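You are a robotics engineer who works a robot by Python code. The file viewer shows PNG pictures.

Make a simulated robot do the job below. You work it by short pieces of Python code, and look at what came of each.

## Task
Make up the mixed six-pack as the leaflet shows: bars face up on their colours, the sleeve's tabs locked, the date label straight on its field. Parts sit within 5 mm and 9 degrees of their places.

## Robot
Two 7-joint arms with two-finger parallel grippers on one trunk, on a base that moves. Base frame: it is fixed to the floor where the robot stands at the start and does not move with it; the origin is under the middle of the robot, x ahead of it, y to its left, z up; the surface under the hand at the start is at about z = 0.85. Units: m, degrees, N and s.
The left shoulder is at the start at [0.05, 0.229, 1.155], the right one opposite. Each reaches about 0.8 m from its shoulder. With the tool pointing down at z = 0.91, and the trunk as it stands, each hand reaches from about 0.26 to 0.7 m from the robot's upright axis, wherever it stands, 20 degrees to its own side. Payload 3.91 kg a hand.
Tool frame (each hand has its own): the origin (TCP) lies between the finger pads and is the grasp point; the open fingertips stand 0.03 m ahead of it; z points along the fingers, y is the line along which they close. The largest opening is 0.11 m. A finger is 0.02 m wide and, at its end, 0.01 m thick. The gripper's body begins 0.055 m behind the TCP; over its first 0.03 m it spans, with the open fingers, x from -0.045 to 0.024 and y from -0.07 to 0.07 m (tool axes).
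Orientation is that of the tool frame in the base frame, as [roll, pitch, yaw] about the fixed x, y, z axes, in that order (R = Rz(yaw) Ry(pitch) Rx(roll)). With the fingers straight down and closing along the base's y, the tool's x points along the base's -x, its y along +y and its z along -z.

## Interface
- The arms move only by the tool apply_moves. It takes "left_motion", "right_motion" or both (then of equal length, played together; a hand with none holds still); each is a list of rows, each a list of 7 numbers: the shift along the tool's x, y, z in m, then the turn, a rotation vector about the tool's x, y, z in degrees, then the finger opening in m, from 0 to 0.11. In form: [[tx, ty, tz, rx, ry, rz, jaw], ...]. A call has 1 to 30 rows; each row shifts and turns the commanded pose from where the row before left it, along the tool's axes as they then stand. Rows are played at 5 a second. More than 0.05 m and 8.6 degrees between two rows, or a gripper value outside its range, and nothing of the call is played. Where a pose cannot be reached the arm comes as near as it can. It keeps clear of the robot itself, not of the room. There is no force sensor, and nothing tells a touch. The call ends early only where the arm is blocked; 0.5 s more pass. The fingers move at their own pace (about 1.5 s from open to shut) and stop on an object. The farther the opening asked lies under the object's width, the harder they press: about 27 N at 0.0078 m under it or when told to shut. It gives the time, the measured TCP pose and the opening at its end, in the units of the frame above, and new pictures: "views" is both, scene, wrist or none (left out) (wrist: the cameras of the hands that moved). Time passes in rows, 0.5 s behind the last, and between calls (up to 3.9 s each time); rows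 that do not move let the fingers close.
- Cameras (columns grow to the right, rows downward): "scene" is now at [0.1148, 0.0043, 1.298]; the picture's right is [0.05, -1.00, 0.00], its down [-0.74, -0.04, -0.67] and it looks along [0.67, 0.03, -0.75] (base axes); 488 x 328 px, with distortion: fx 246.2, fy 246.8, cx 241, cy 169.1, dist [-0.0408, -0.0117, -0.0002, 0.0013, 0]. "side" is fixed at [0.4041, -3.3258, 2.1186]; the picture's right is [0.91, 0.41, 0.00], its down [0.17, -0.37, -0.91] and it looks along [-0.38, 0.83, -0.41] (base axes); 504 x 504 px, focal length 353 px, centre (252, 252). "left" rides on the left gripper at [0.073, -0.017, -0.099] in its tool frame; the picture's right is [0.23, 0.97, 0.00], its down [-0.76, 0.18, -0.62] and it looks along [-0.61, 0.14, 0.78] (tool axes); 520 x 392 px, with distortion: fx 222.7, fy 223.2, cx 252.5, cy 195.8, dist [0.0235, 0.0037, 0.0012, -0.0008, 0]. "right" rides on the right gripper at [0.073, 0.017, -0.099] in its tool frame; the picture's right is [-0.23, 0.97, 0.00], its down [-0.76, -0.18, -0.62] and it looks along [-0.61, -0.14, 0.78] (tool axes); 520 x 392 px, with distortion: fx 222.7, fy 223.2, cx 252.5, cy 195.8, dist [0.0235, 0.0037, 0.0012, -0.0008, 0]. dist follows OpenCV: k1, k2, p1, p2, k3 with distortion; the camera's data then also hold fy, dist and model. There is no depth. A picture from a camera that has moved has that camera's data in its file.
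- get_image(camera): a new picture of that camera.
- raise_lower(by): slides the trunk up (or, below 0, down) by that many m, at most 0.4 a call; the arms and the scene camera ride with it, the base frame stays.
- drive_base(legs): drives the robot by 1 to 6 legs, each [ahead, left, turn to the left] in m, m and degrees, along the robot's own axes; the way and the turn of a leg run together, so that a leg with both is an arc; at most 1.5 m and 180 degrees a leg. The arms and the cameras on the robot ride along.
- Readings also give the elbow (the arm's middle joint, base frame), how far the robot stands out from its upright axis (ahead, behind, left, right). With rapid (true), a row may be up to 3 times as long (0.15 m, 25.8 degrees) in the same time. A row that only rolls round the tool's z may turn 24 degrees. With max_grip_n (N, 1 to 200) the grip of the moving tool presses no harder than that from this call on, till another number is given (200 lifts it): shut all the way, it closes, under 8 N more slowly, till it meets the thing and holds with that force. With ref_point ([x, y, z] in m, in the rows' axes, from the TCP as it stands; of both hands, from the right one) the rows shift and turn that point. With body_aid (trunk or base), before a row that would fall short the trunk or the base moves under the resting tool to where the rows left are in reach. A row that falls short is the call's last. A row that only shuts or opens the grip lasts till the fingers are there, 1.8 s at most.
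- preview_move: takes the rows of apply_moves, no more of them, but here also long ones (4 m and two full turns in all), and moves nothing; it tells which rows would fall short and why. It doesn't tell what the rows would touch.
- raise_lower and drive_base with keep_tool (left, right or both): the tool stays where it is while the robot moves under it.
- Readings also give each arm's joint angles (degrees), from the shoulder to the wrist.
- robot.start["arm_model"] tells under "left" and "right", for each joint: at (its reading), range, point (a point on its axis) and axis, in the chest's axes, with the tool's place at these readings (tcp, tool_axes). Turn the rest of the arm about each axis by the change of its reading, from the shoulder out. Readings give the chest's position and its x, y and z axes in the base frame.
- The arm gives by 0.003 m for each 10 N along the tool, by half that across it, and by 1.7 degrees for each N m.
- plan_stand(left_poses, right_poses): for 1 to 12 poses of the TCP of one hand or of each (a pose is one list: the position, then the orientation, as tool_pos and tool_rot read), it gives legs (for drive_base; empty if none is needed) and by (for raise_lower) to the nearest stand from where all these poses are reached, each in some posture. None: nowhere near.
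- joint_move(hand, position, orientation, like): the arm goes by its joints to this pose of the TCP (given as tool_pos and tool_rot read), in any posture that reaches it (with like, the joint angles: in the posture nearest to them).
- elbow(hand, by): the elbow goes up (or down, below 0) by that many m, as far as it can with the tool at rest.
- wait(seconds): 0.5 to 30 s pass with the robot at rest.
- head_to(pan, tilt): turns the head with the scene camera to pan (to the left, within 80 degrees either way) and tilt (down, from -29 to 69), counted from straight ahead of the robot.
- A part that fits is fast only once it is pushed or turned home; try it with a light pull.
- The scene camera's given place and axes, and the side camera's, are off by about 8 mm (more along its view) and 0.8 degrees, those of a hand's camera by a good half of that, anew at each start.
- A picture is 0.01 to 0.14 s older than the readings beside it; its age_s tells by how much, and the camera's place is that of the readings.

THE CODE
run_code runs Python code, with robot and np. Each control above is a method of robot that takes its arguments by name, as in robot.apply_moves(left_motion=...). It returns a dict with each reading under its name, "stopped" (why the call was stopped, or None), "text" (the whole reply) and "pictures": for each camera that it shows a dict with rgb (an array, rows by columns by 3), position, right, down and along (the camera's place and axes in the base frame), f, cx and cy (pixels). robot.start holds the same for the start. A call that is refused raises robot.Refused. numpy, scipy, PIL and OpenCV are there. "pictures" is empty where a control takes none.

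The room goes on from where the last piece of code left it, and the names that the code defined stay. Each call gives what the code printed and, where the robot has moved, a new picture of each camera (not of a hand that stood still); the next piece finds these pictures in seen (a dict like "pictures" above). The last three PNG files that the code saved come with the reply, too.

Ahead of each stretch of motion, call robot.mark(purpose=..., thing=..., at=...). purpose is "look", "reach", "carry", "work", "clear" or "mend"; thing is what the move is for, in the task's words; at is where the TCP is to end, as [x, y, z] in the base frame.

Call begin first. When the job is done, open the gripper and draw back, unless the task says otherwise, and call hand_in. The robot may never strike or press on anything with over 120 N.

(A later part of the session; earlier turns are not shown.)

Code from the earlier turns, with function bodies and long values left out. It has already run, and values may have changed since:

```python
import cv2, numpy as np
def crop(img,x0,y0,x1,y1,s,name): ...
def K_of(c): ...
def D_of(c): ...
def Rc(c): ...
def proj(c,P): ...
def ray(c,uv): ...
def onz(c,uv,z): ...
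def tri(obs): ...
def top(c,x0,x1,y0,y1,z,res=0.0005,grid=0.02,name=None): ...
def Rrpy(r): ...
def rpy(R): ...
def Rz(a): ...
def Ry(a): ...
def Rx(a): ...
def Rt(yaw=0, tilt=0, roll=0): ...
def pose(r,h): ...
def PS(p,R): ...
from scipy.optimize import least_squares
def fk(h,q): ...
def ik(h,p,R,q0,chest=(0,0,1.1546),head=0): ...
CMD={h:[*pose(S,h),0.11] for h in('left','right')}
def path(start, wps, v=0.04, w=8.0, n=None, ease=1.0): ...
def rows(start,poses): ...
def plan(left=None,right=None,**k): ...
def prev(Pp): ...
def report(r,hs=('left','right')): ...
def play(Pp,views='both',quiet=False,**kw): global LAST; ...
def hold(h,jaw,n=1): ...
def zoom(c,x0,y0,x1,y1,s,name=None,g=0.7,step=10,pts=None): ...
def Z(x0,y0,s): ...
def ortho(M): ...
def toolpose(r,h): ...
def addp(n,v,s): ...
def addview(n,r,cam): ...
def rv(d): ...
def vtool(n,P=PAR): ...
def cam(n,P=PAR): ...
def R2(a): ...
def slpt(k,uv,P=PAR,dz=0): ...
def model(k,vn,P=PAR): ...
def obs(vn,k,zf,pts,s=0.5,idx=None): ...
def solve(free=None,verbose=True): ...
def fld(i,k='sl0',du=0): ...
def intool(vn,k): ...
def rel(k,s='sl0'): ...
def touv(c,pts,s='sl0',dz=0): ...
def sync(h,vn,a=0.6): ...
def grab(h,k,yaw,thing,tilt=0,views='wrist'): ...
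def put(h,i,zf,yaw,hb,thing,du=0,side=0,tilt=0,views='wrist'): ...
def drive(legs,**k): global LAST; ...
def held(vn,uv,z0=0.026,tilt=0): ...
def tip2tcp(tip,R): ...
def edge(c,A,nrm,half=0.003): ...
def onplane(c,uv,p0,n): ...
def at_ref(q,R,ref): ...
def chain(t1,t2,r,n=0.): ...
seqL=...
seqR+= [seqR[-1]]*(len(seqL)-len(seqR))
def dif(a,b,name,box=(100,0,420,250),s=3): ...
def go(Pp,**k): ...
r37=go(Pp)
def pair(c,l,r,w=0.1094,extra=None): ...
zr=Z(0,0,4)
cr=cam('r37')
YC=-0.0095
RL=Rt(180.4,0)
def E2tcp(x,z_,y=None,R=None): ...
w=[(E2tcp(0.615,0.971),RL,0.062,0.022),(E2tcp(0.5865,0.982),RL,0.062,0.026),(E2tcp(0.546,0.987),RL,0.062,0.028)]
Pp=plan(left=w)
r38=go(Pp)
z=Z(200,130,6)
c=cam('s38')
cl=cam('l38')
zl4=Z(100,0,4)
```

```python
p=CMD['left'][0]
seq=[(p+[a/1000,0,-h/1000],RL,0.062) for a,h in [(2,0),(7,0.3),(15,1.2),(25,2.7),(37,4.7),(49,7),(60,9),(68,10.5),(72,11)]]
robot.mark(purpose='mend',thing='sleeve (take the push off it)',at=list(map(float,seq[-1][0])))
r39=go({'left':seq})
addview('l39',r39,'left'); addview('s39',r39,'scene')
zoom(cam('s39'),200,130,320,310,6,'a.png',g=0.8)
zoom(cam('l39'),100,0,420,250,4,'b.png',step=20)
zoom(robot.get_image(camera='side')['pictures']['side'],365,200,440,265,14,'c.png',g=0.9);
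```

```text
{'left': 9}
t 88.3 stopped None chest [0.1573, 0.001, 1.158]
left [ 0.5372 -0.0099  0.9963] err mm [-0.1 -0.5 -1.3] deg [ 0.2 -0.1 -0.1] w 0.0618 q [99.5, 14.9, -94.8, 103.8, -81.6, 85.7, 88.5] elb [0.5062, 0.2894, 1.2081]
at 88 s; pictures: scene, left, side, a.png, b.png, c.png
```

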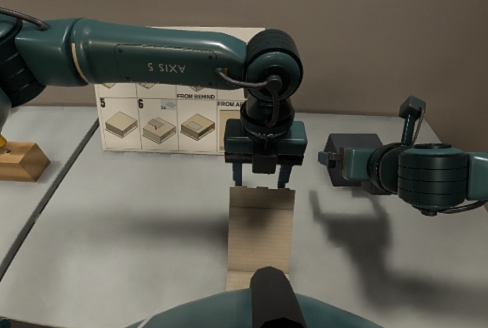

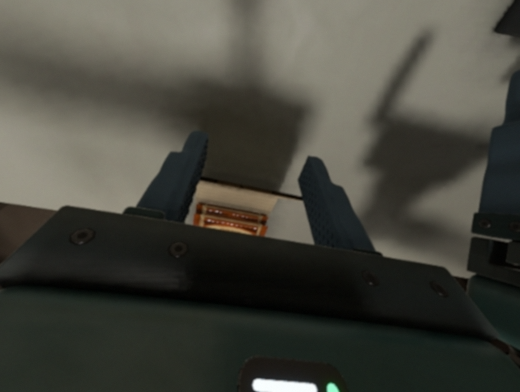

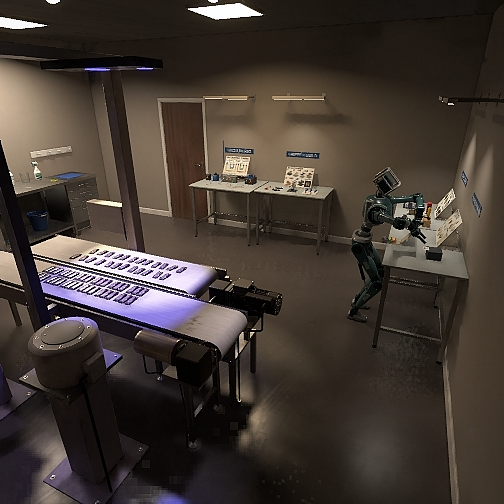

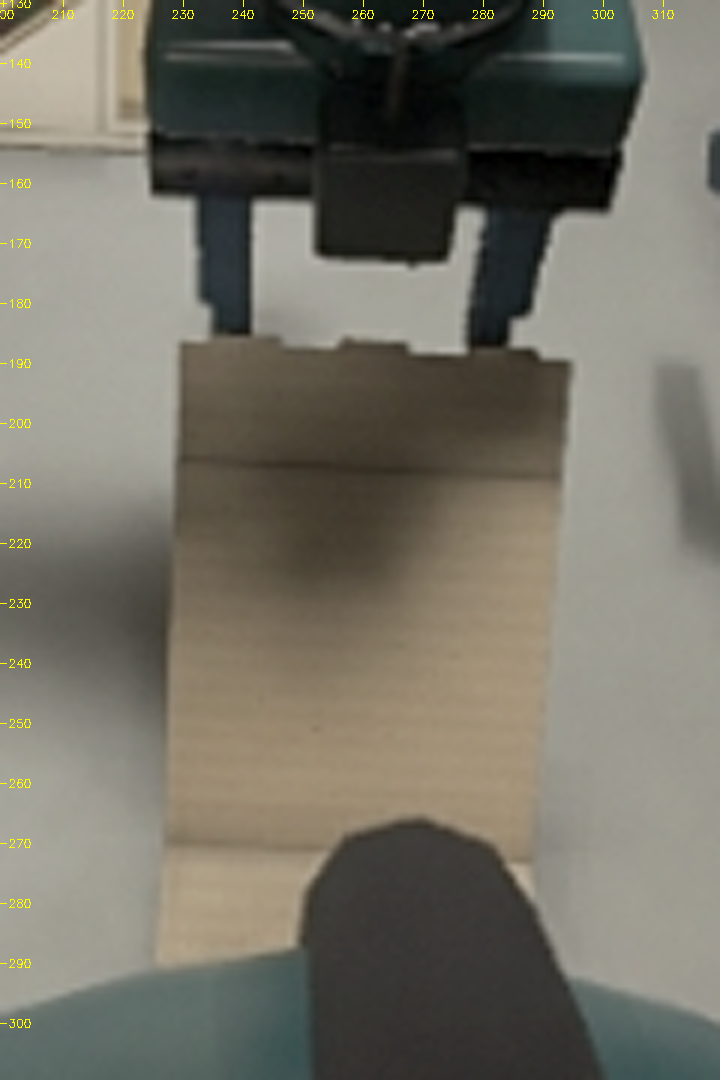

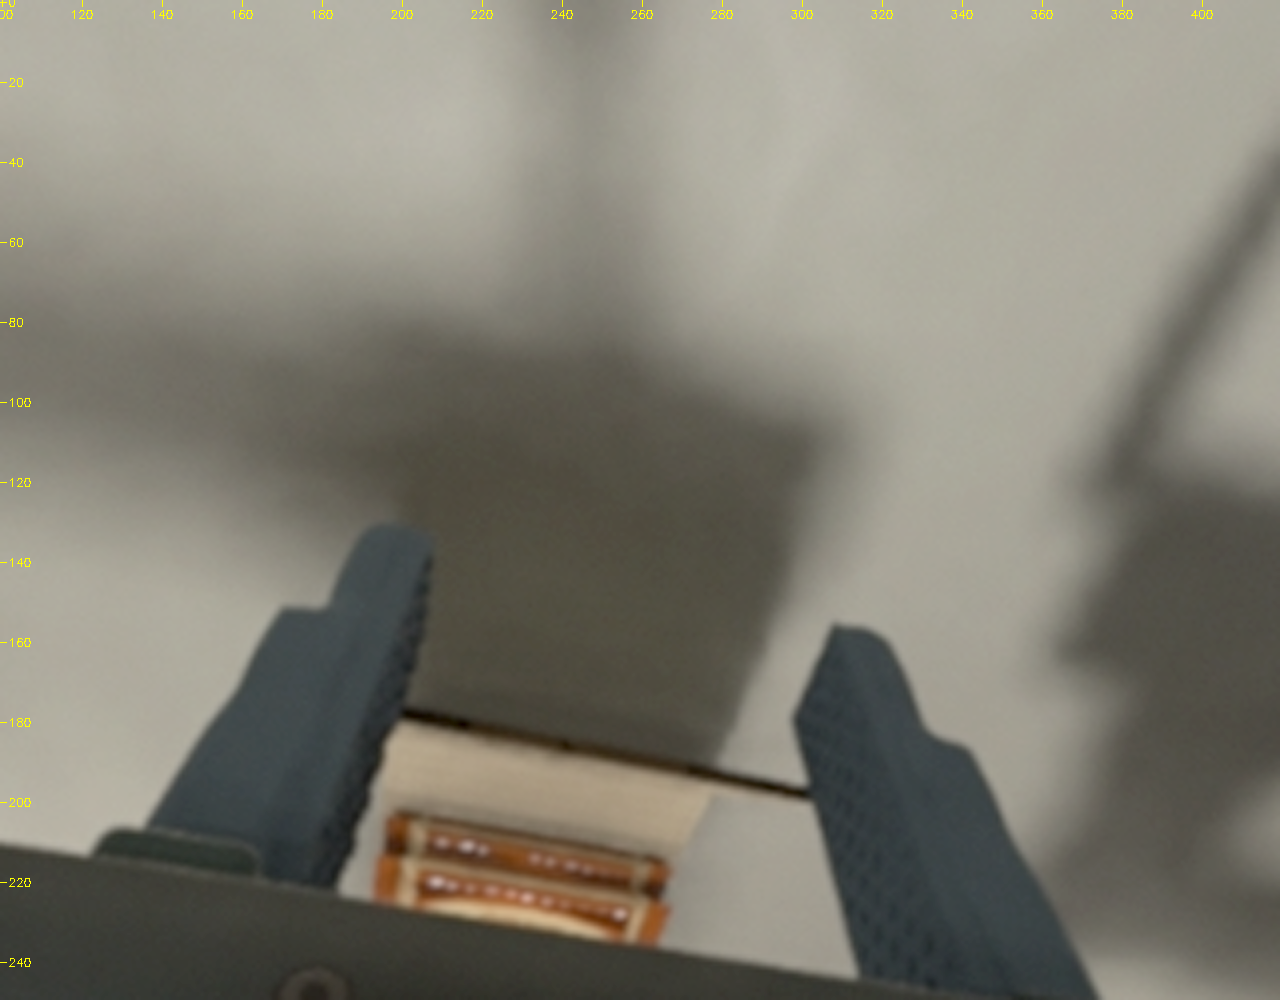

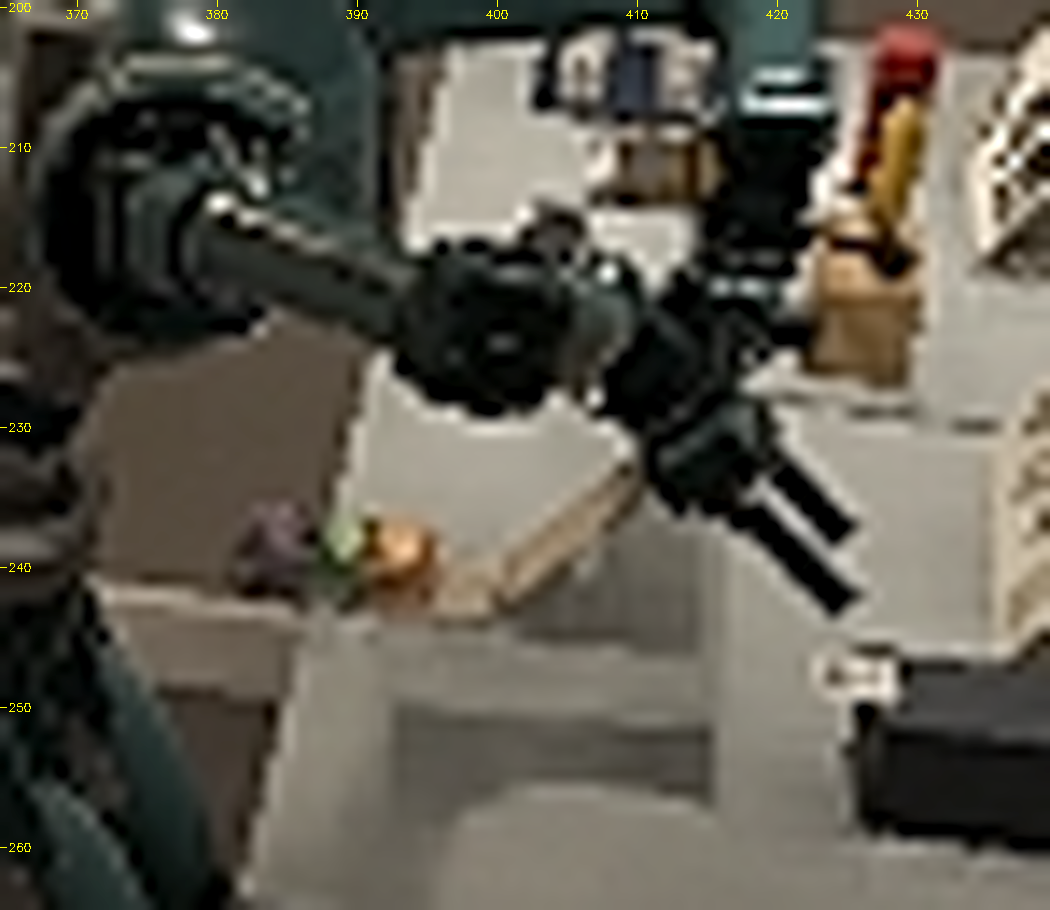

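```python
z=Z(200,130,6); c=cam('s39'); cl=cam('l39')
print('flap end',pair(c,z(180,343),z(572,363)))
print('crease3',pair(c,z(178,459),z(560,478)))
print('crease2',pair(c,z(166,846),z(533,861)))
print('bars T1',onz(cl,[zl4(388,813),zl4(669,860)],0.860),'T2',onz(cl,[zl4(376,855),zl4(669,907)],0.8755))
print('tips',toolpose(r39,'left')[0]-[0,0,0.03])
# flap's end edge in the left camera, taken on the plane of the fingers' near faces
p,R=vtool('l39'); print(onplane(cl,[zl4(420,714),zl4(790,791)],p+R@[-0.01,0,0],R[:,0]))
print('side edge of lid',onplane(cl,[zl4(714,795),zl4(690,850)],np.array([0,-0.0137-0.0547,0]),np.array([0,1.,0])))
```

```text
flap end (array([ 0.5229, -0.0142,  0.9805]), array([-0. ,  0.3,  0. , -0.3]))
crease3 (array([ 0.5046, -0.0141,  0.9501]), array([-0. ,  0.2,  0. , -0.2]))
crease2 (array([ 0.4268, -0.0139,  0.861 ]), array([ 0. , -0.3, -0. ,  0.3]))
bars T1 [[ 0.3927  0.0389  0.86  ]
 [ 0.3944 -0.0612  0.86  ]] T2 [[ 0.3873  0.0393  0.8755]
 [ 0.3866 -0.0628  0.8755]]
tips [ 0.5372 -0.0092  0.9658]
[[ 0.5271  0.0197  0.984 ]
 [ 0.5274 -0.0379  0.9855]]
side edge of lid [[ 0.4258 -0.0684  0.8582]
 [ 0.3976 -0.0684  0.8562]]
at 88 s; pictures: none, as the robot has not moved
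```

```python
w=[(E2tcp(0.56,0.945),RL,0.062,0.012),(E2tcp(0.585,0.922),RL,0.062,0.016),(E2tcp(0.62,0.912),RL,0.062,0.02)]
robot.mark(purpose='mend',thing='sleeve (let its lid settle)',at=list(map(float,w[-1][0])))
r40=go(plan(left=w))
addview('l40',r40,'left'); addview('s40',r40,'scene')
zoom(cam('s40'),200,130,320,310,6,'a.png',g=0.8)
zoom(cam('l40'),100,100,420,280,4,'b.png',step=20)
zoom(robot.get_image(camera='side')['pictures']['side'],365,200,440,265,14,'c.png',g=0.9);
```

```text
{'left': 9}
t 90.6 stopped None chest [0.1573, 0.001, 1.158]
left [ 0.63   -0.0106  0.9432] err mm [ 0.  -1.2  1.2] deg [ 0.2 -0.1 -0.1] w 0.0618 q [92.9, 10.4, -98.5, 82.0, -86.1, 82.6, 71.5] elb [0.5142, 0.2668, 1.1725]
at 91 s; pictures: scene, left, side, a.png, b.png, c.png
```

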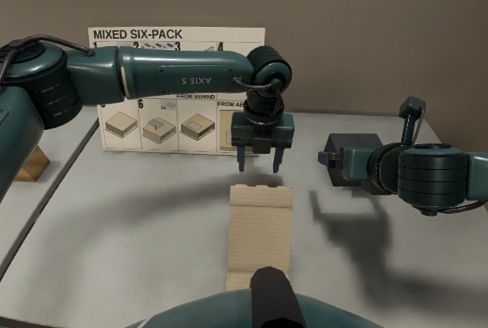

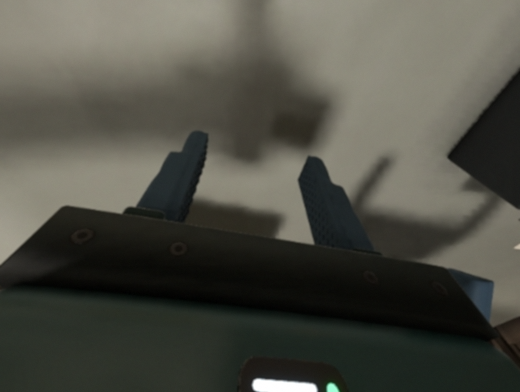

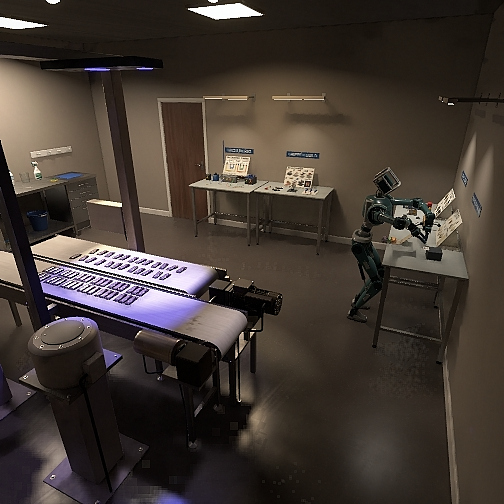

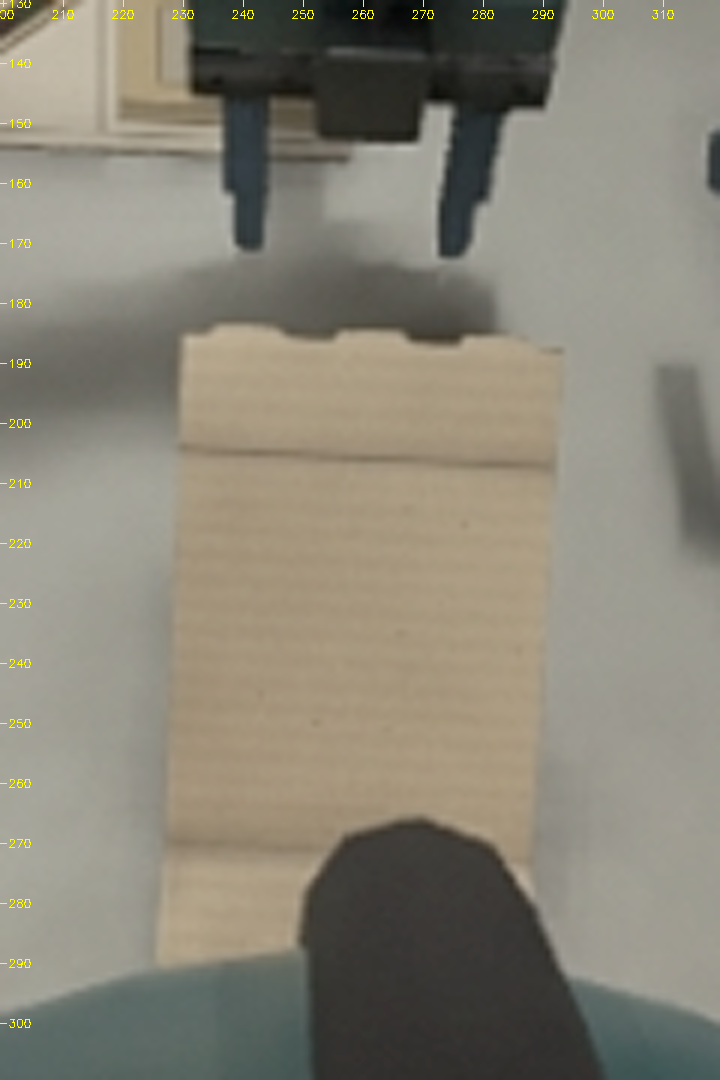

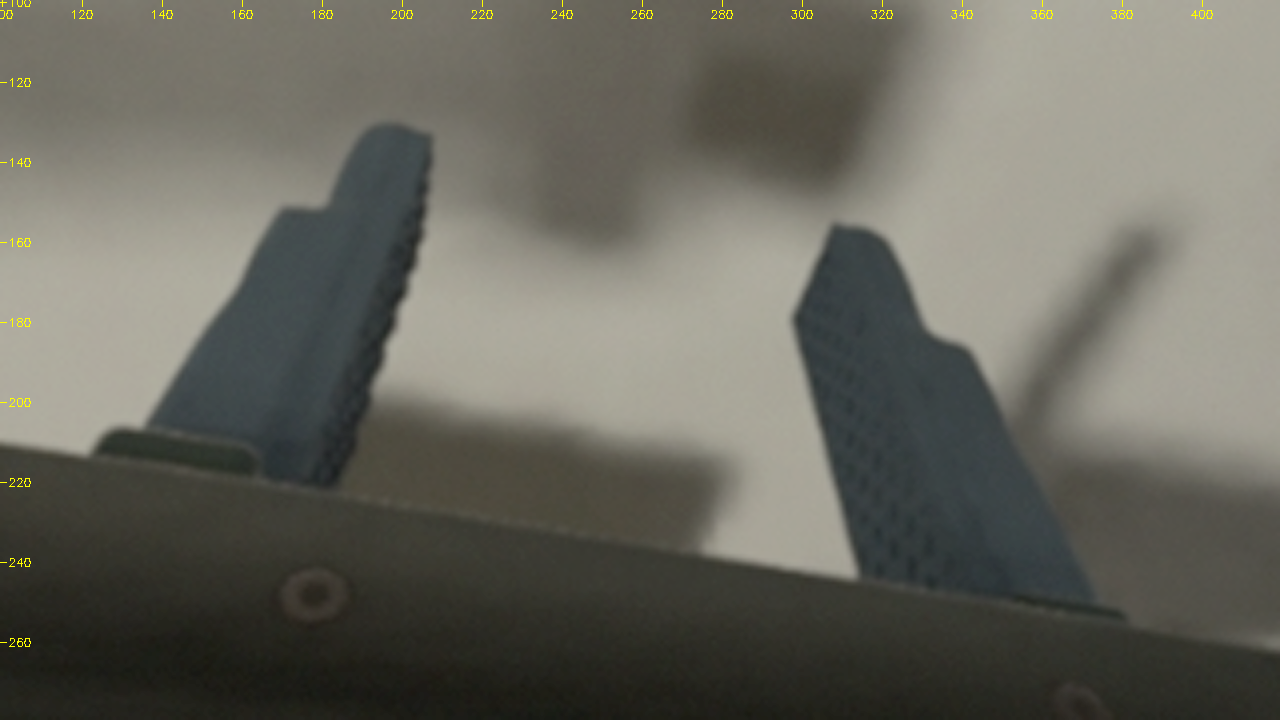

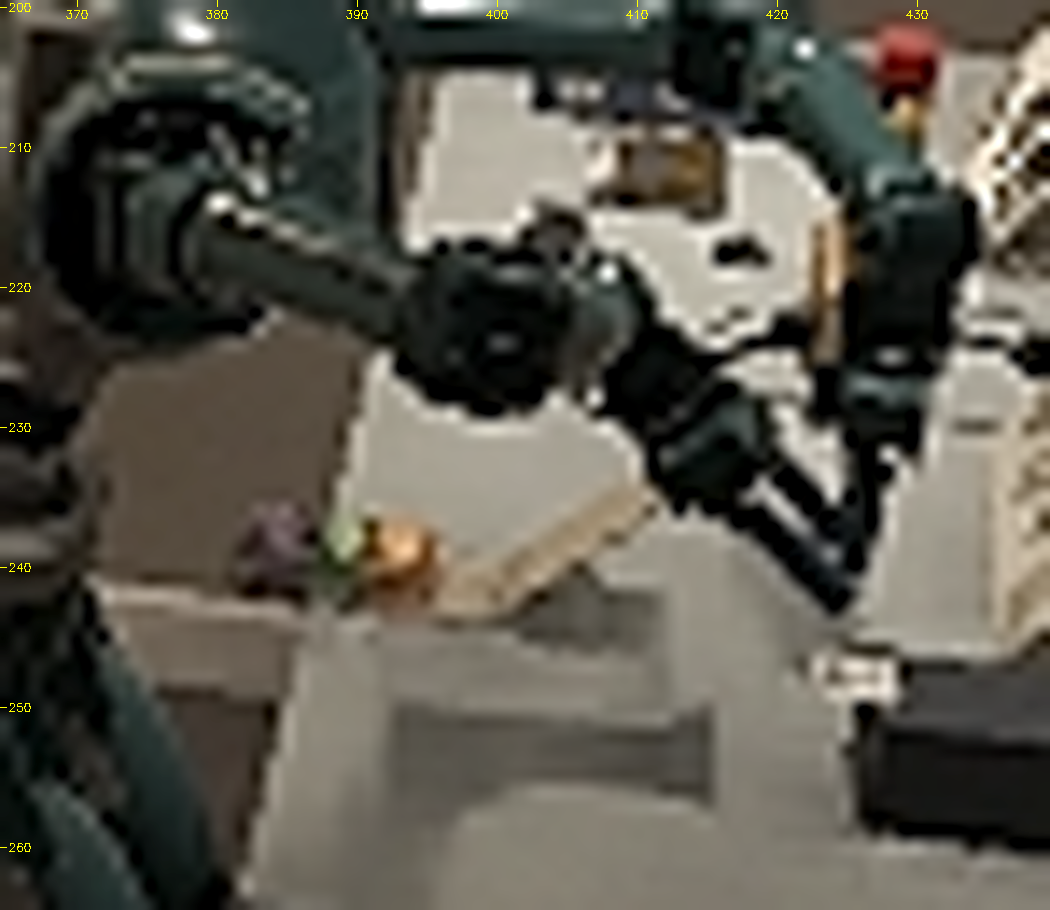

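```python
z=Z(200,130,6); c=cam('s40')
print('flap end',pair(c,z(182,335),z(564,351)))
print('crease3',pair(c,z(178,447),z(555,467)))
print('crease2',pair(c,z(166,846),z(533,861)))
```

```text
flap end (array([ 0.5317, -0.0138,  0.9737]), array([ 0., -0., -0.,  0.]))
crease3 (array([ 0.5102, -0.0136,  0.9476]), array([-0. ,  0.3,  0. , -0.3]))
crease2 (array([ 0.4268, -0.0139,  0.861 ]), array([ 0. , -0.3, -0. ,  0.3]))
at 91 s; pictures: none, as the robot has not moved
```

```python
YC=-0.0137; Rv=Rt(-180,-5)
w=[(tip2tcp([0.545,-0.172,0.948],Rt(-180,-27)),Rt(-180,-27),0.08),(tip2tcp([0.462,-0.11,0.928],Rt(-180,-9)),Rt(-180,-9),0.05),(tip2tcp([0.42,-0.04,0.908],Rv),Rv,0.05,0.03),(tip2tcp([0.414,YC,0.892],Rv),Rv,0.05,0.018)]
Pp=plan(right=w)
for a in Pp['right']: print((a[0]+a[1]@[0,0,0.03]).round(3),(a[0]+a[1]@[0.073,0.017,-0.099]).round(3))
robot.mark(purpose='mend',thing='sleeve (slide it back from the edge)',at=list(map(float,w[-1][0])))
r41=go(Pp,max_grip_n=200)
addview('r41',r41,'right')
zoom(cam('r41'),100,0,420,250,4,'b.png',step=20);
```

```text
[ 0.61  -0.189  0.965] [ 0.567 -0.206  1.107]
[ 0.585 -0.184  0.958] [ 0.562 -0.201  1.105]
[ 0.557 -0.176  0.951] [ 0.555 -0.193  1.099]
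[ 0.526 -0.163  0.944] [ 0.543 -0.18   1.091]
[ 0.49  -0.136  0.935] [ 0.525 -0.153  1.079]
[ 0.46  -0.108  0.927] [ 0.513 -0.125  1.066]
[ 0.441 -0.081  0.921] [ 0.497 -0.098  1.058]
[ 0.427 -0.055  0.914] [ 0.486 -0.072  1.05 ]
[ 0.419 -0.035  0.906] [ 0.48  -0.052  1.041]
[ 0.415 -0.02   0.897] [ 0.476 -0.037  1.032]
[ 0.414 -0.014  0.892] [ 0.475 -0.031  1.027]
{'right': 11}
t 93.2 stopped None chest [0.1572, -0.0008, 1.1554]
right [ 0.4113 -0.0148  0.9227] err mm [-0.1 -1.1  0.8] deg [-0.3   0.3   0.07] w 0.0498 q [95.7, 13.1, -103.8, 131.0, -98.1, 79.6, 118.4] elb [0.511, -0.2809, 1.1787]
at 93 s; pictures: scene, right, side, b.png
```

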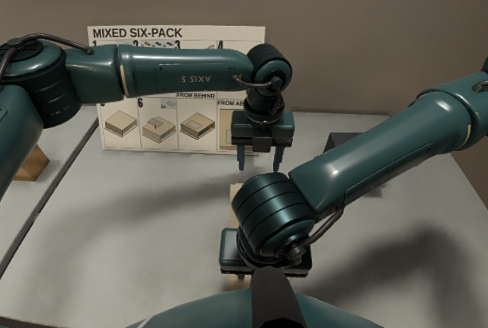

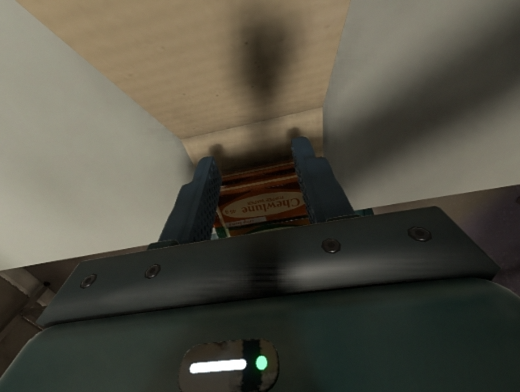

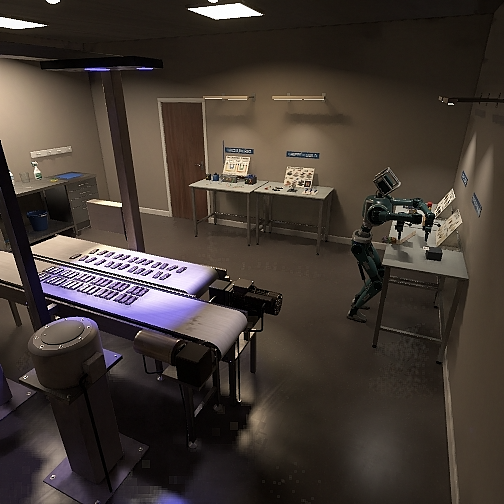

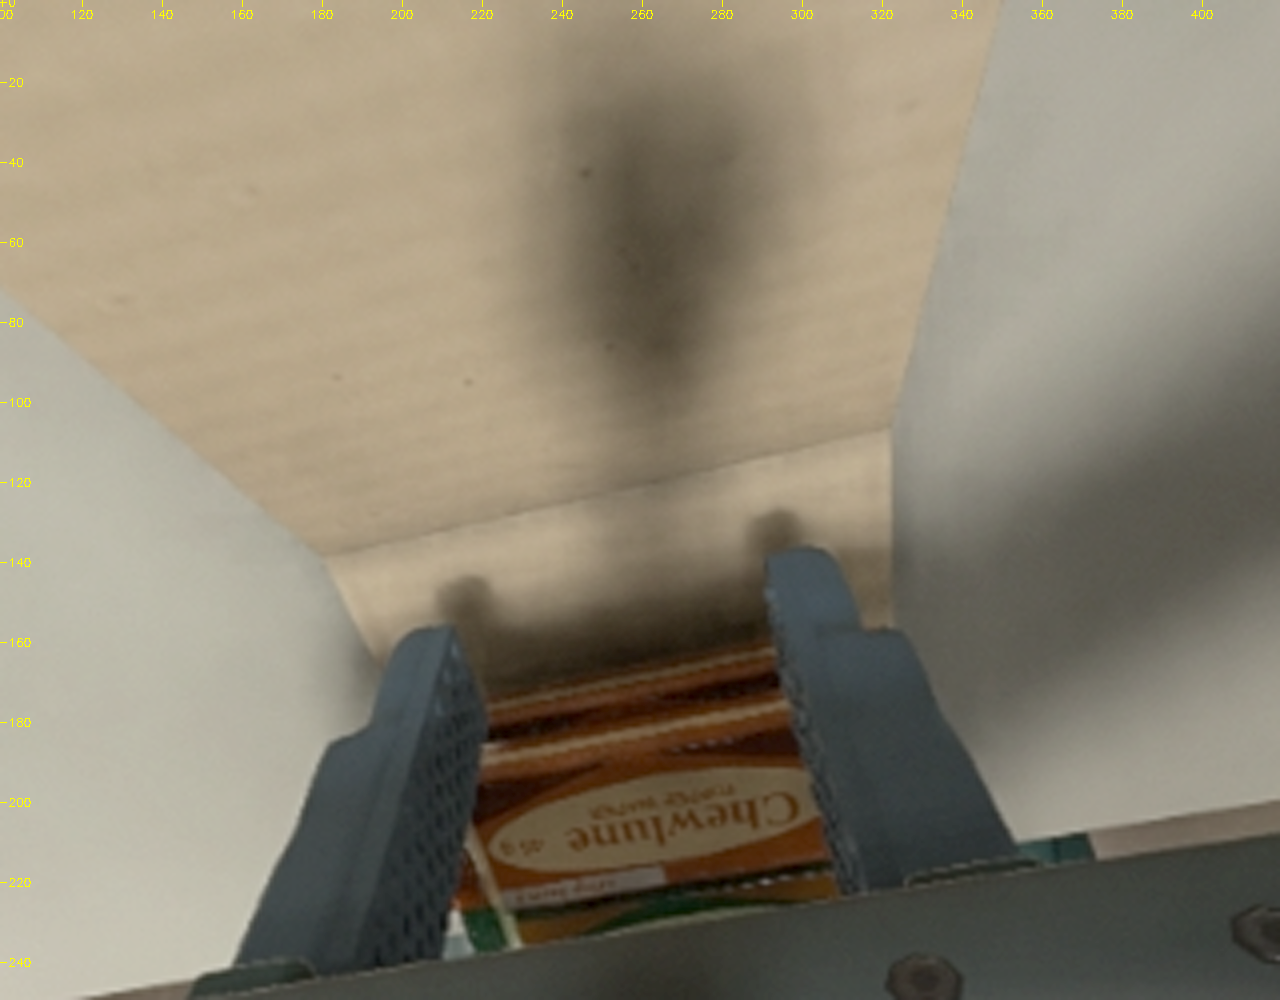

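```python
z=Z(100,0,4); c2,e=pair(cam('r41'),z(323,558),z(890,428)); print('crease2',c2,e)
sync('right','r41',0.6)
xf=c2[0]-0.002    # far edge of the fingertips
assert abs(xf-0.425)<0.005
def far2tcp(x,z_,R,y=None): return np.array([x,YC if y is None else y,z_])-R@[0.01,0,0.03]
zf=0.8515+0.0017-0.0006; D=0.112
seqR=path(CMD['right'],[(far2tcp(xf,0.864,Rv),Rv,0.05,0.014),(far2tcp(xf+0.0005,zf,Rv),Rv,0.05,0.006)])
n0=len(seqR); st=seqR[-1]
seqR+=path(st,[(far2tcp(xf+D,zf,Rv,-0.0115),Rv,0.05,0.016)],ease=2.0)
seqL=path(CMD['left'],[(E2tcp(0.685,0.932,-0.0115),RL,0.062)],n=n0+3); seqL+=[seqL[-1]]*(len(seqR)-len(seqL))
robot.mark(purpose='mend',thing='sleeve (slide it back from the edge)',at=list(map(float,seqR[-1][0])))
r42=go({'left':seqL,'right':seqR})
addview('r42',r42,'right'); addview('l42',r42,'left'); addview('s42',r42,'scene')
zoom(cam('r42'),100,0,420,250,4,'a.png',step=20)
zoom(cam('s42'),200,130,320,310,6,'b.png',g=0.8);
```

```text
crease2 [ 0.55 -0.01  0.9 ] [-10180.4 -10139.1 -10322.1 -10106.6]
right off mm [-0.2 -0.8  1.2] [-0.37  0.33  0.01]
Traceback (most recent call last):
  File "code60", line 5, in <module>
    assert abs(xf-0.425)<0.005
           ^^^^^^^^^^^^^^^^^^^
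AssertionError
at 93 s; pictures: none, as the robot has not moved
```

```python
def pair(c,l,r,w=0.1094,extra=None,z0=0.87):
    x0=onz(c,[(np.array(l)+r)/2],z0)[0]
    def f(x):
        e=[(proj(c,[[x[0],x[1]+w/2,x[2]],[x[0],x[1]-w/2,x[2]]])-[l,r]).ravel()]
        if extra: e.append(2*(proj(extra[0],[x[0],x[1]-w/2,x[2]])[0]-extra[1]))
        return np.concatenate(e)
    s=least_squares(f,x0); return s.x.round(4),s.fun.round(1)
z=Z(100,0,4); c2,e=pair(cam('r41'),z(323,558),z(890,428)); print('crease2',c2,e)
xf=c2[0]-0.002
assert abs(xf-0.425)<0.005
def far2tcp(x,z_,R,y=None): return np.array([x,YC if y is None else y,z_])-R@[0.01,0,0.03]
zf=0.8515+0.0017-0.0006; D=0.112
seqR=path(CMD['right'],[(far2tcp(xf,0.864,Rv),Rv,0.05,0.014),(far2tcp(xf+0.0005,zf,Rv),Rv,0.05,0.006)])
n0=len(seqR); st=seqR[-1]
seqR+=path(st,[(far2tcp(xf+D,zf,Rv,-0.0115),Rv,0.05,0.016)],ease=2.0)
seqL=path(CMD['left'],[(E2tcp(0.685,0.932,-0.0115),RL,0.062)],n=n0+3); seqL+=[seqL[-1]]*(len(seqR)-len(seqL))
robot.mark(purpose='mend',thing='sleeve (slide it back from the edge)',at=list(map(float,seqR[-1][0])))
r42=go({'left':seqL,'right':seqR})
addview('r42',r42,'right'); addview('l42',r42,'left'); addview('s42',r42,'scene')
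zoom(cam('r42'),100,0,420,250,4,'a.png',step=20)
zoom(cam('s42'),200,130,320,310,6,'b.png',g=0.8);
```

```text
crease2 [ 0.429  -0.013   0.8593] [ 0.1  0.3 -0.1 -0.2]
{'left': 15, 'right': 15}
t 96.5 stopped None chest [0.1569, -0.0008, 1.1617]
left [ 0.6947 -0.0119  0.9631] err mm [-0.3 -0.5  1.1] deg [ 0.2 -0.2 -0.1] w 0.0618 q [92.9, 4.0, -97.1, 61.9, -84.3, 85.4, 57.9] elb [0.5177, 0.2288, 1.1735]
right [ 0.5243 -0.0114  0.8831] err mm [-2.1  0.1  1.5] deg [-0.   0.3  0.1] w 0.0498 q [91.2, 16.4, -107.9, 109.8, -99.8, 73.5, 95.3] elb [0.5112, -0.2995, 1.1614]
at 97 s; pictures: scene, right, left, side, a.png, b.png
```

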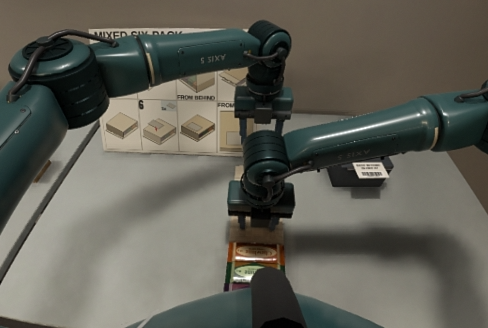

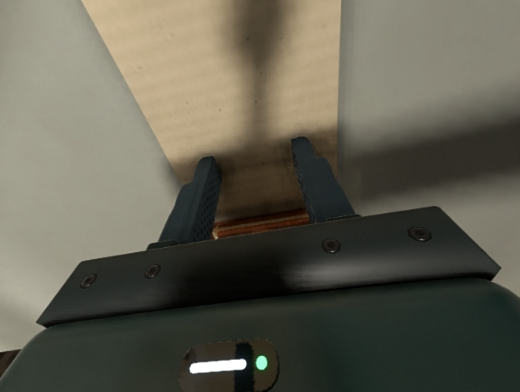

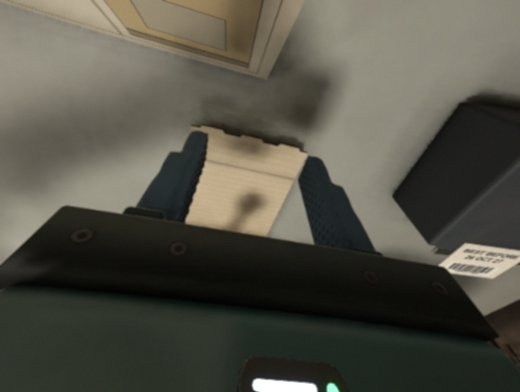

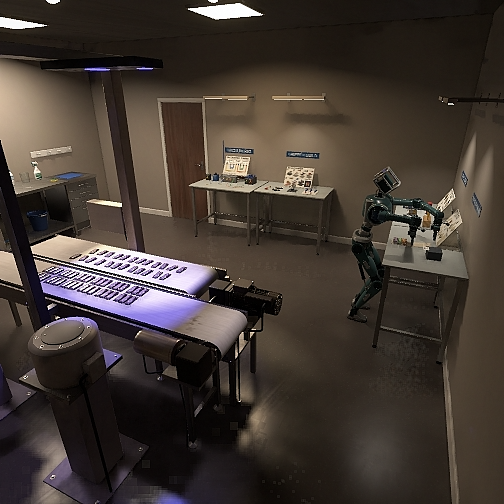

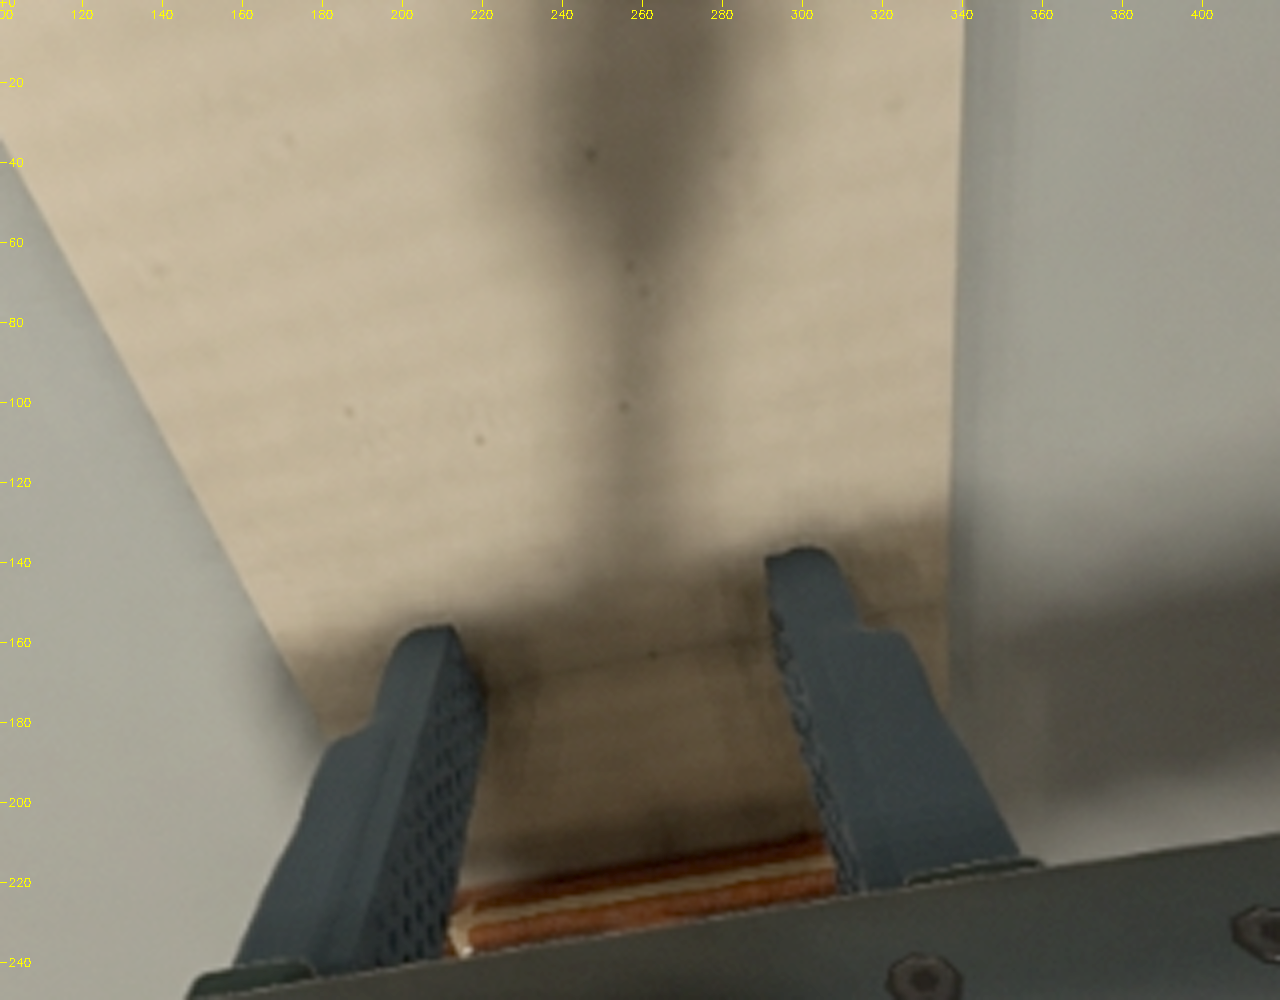

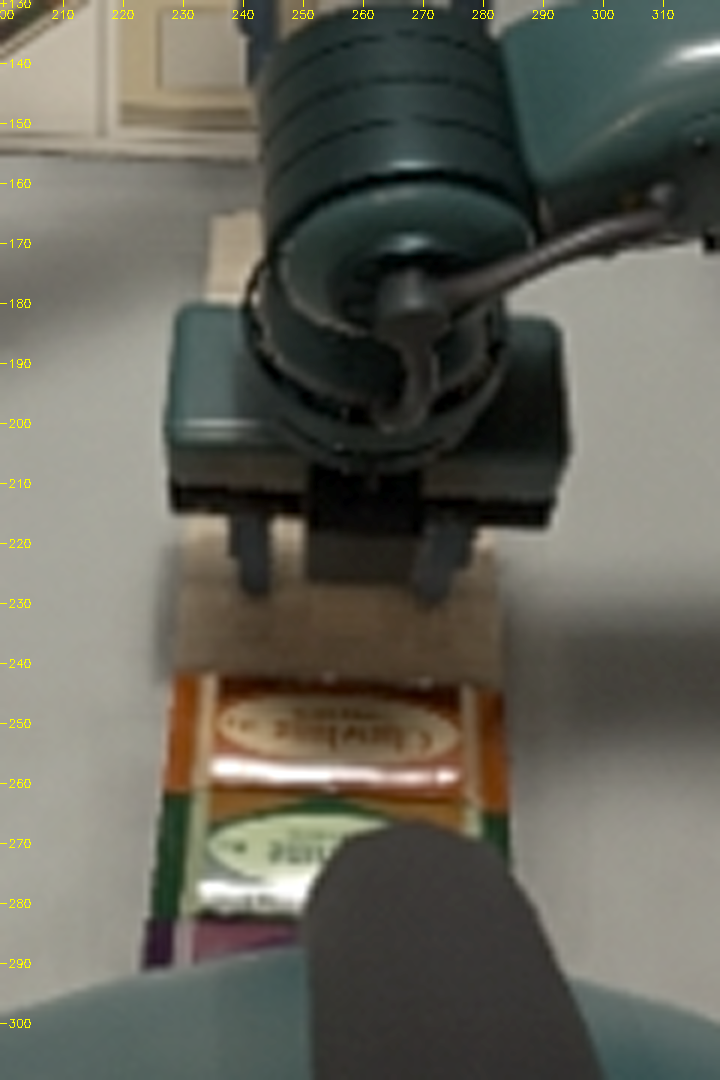

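```python
z=Z(100,0,4); c=cam('r42'); print('crease2',onz(c,[z(487,690),z(760,638),z(945,604)],0.8515))
z=Z(200,130,6); print('fins',onz(cam('s42'),[z(175,674),z(503,689),z(165,794),z(510,811),z(147,922)],0.8755))
c=cam('l40'); p,R=vtool('l40'); z=Z(100,100,4)
for pts in ([(432,135),(400,123),(378,124),(360,140),(345,170),(330,206),(283,208),(262,245),(240,292),(190,360),(146,428)],[(834,223),(862,227),(884,240),(905,285),(923,330),(968,348),(995,400),(1030,470),(1096,598)]):
    F=(onplane(c,[z(*q) for q in pts],p+R@[0.01,0,0],R[:,0])-p)@R
    print(np.c_[abs(F[:,1])*1000-30.9,30-F[:,2]*1000].round(1).tolist())
zoom(cam('l42'),150,90,350,260,6,'a.png',step=20);
```

```text
crease2 [[ 0.5233  0.0129  0.8515]
 [ 0.5227 -0.0347  0.8515]
 [ 0.5222 -0.0646  0.8515]]
fins [[ 0.4755  0.0418  0.8755]
 [ 0.4758 -0.0611  0.8755]
 [ 0.4372  0.0416  0.8755]
 [ 0.4374 -0.0609  0.8755]
 [ 0.4003  0.0435  0.8755]]
[[1.0, 0.8], [6.0, -0.8], [8.9, 1.1], [10.1, 7.4], [9.9, 16.8], [9.5, 26.7], [14.4, 29.4], [14.2, 38.2], [13.6, 47.7], [14.3, 59.7], [14.5, 69.4]]
[[0.8, 0.7], [5.7, -0.0], [8.8, 2.9], [8.9, 15.9], [8.4, 27.4], [14.3, 29.6], [14.4, 40.6], [14.2, 53.1], [14.2, 71.0]]
at 97 s; pictures: a.png
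```

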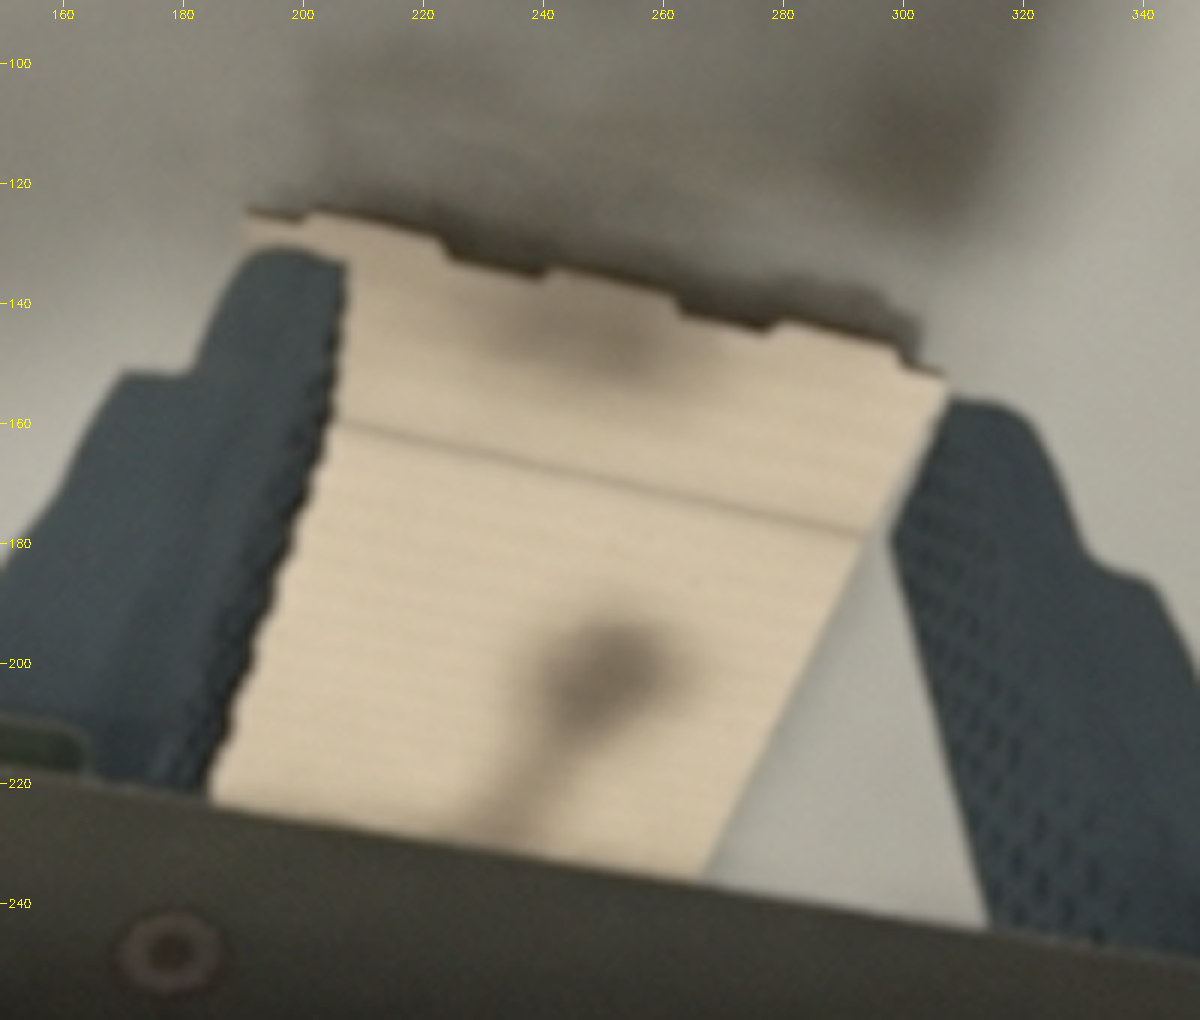

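```python
pr=CMD['right'][0]
w=[(pr+[-0.006,0,0.007],Rv,0.06,0.005),(pr+[-0.016,0,0.022],Rv,0.08,0.009),(pr+[-0.03,-0.005,0.062],Rv,0.1,0.018)]
robot.mark(purpose='clear',thing='sleeve',at=list(map(float,w[-1][0])))
r43=go(plan(right=w))
for k in('right','left','scene'): r43['pictures'][k]=robot.get_image(camera=k)['pictures'][k]
addview('r43',r43,'right'); addview('l43',r43,'left'); addview('s43',r43,'scene')
zoom(cam('r43'),100,0,420,250,4,'a.png',step=20)
zoom(cam('l43'),130,110,370,260,5,'b.png',step=20)
zoom(robot.get_image(camera='side')['pictures']['side'],375,200,450,265,14,'c.png',g=0.9);
```

```text
{'right': 8}
t 98.6 stopped None chest [0.1561, 0.0008, 1.1601]
right [ 0.4971 -0.0188  0.9432] err mm [ 0.7 -2.3 -0.4] deg [ 0.  -0.2  0.2] w 0.0999 q [97.1, 18.7, -102.4, 118.5, -94.1, 78.8, 99.9] elb [0.506, -0.3099, 1.1935]
at 99 s; pictures: scene, right, side, a.png, b.png, c.png
```

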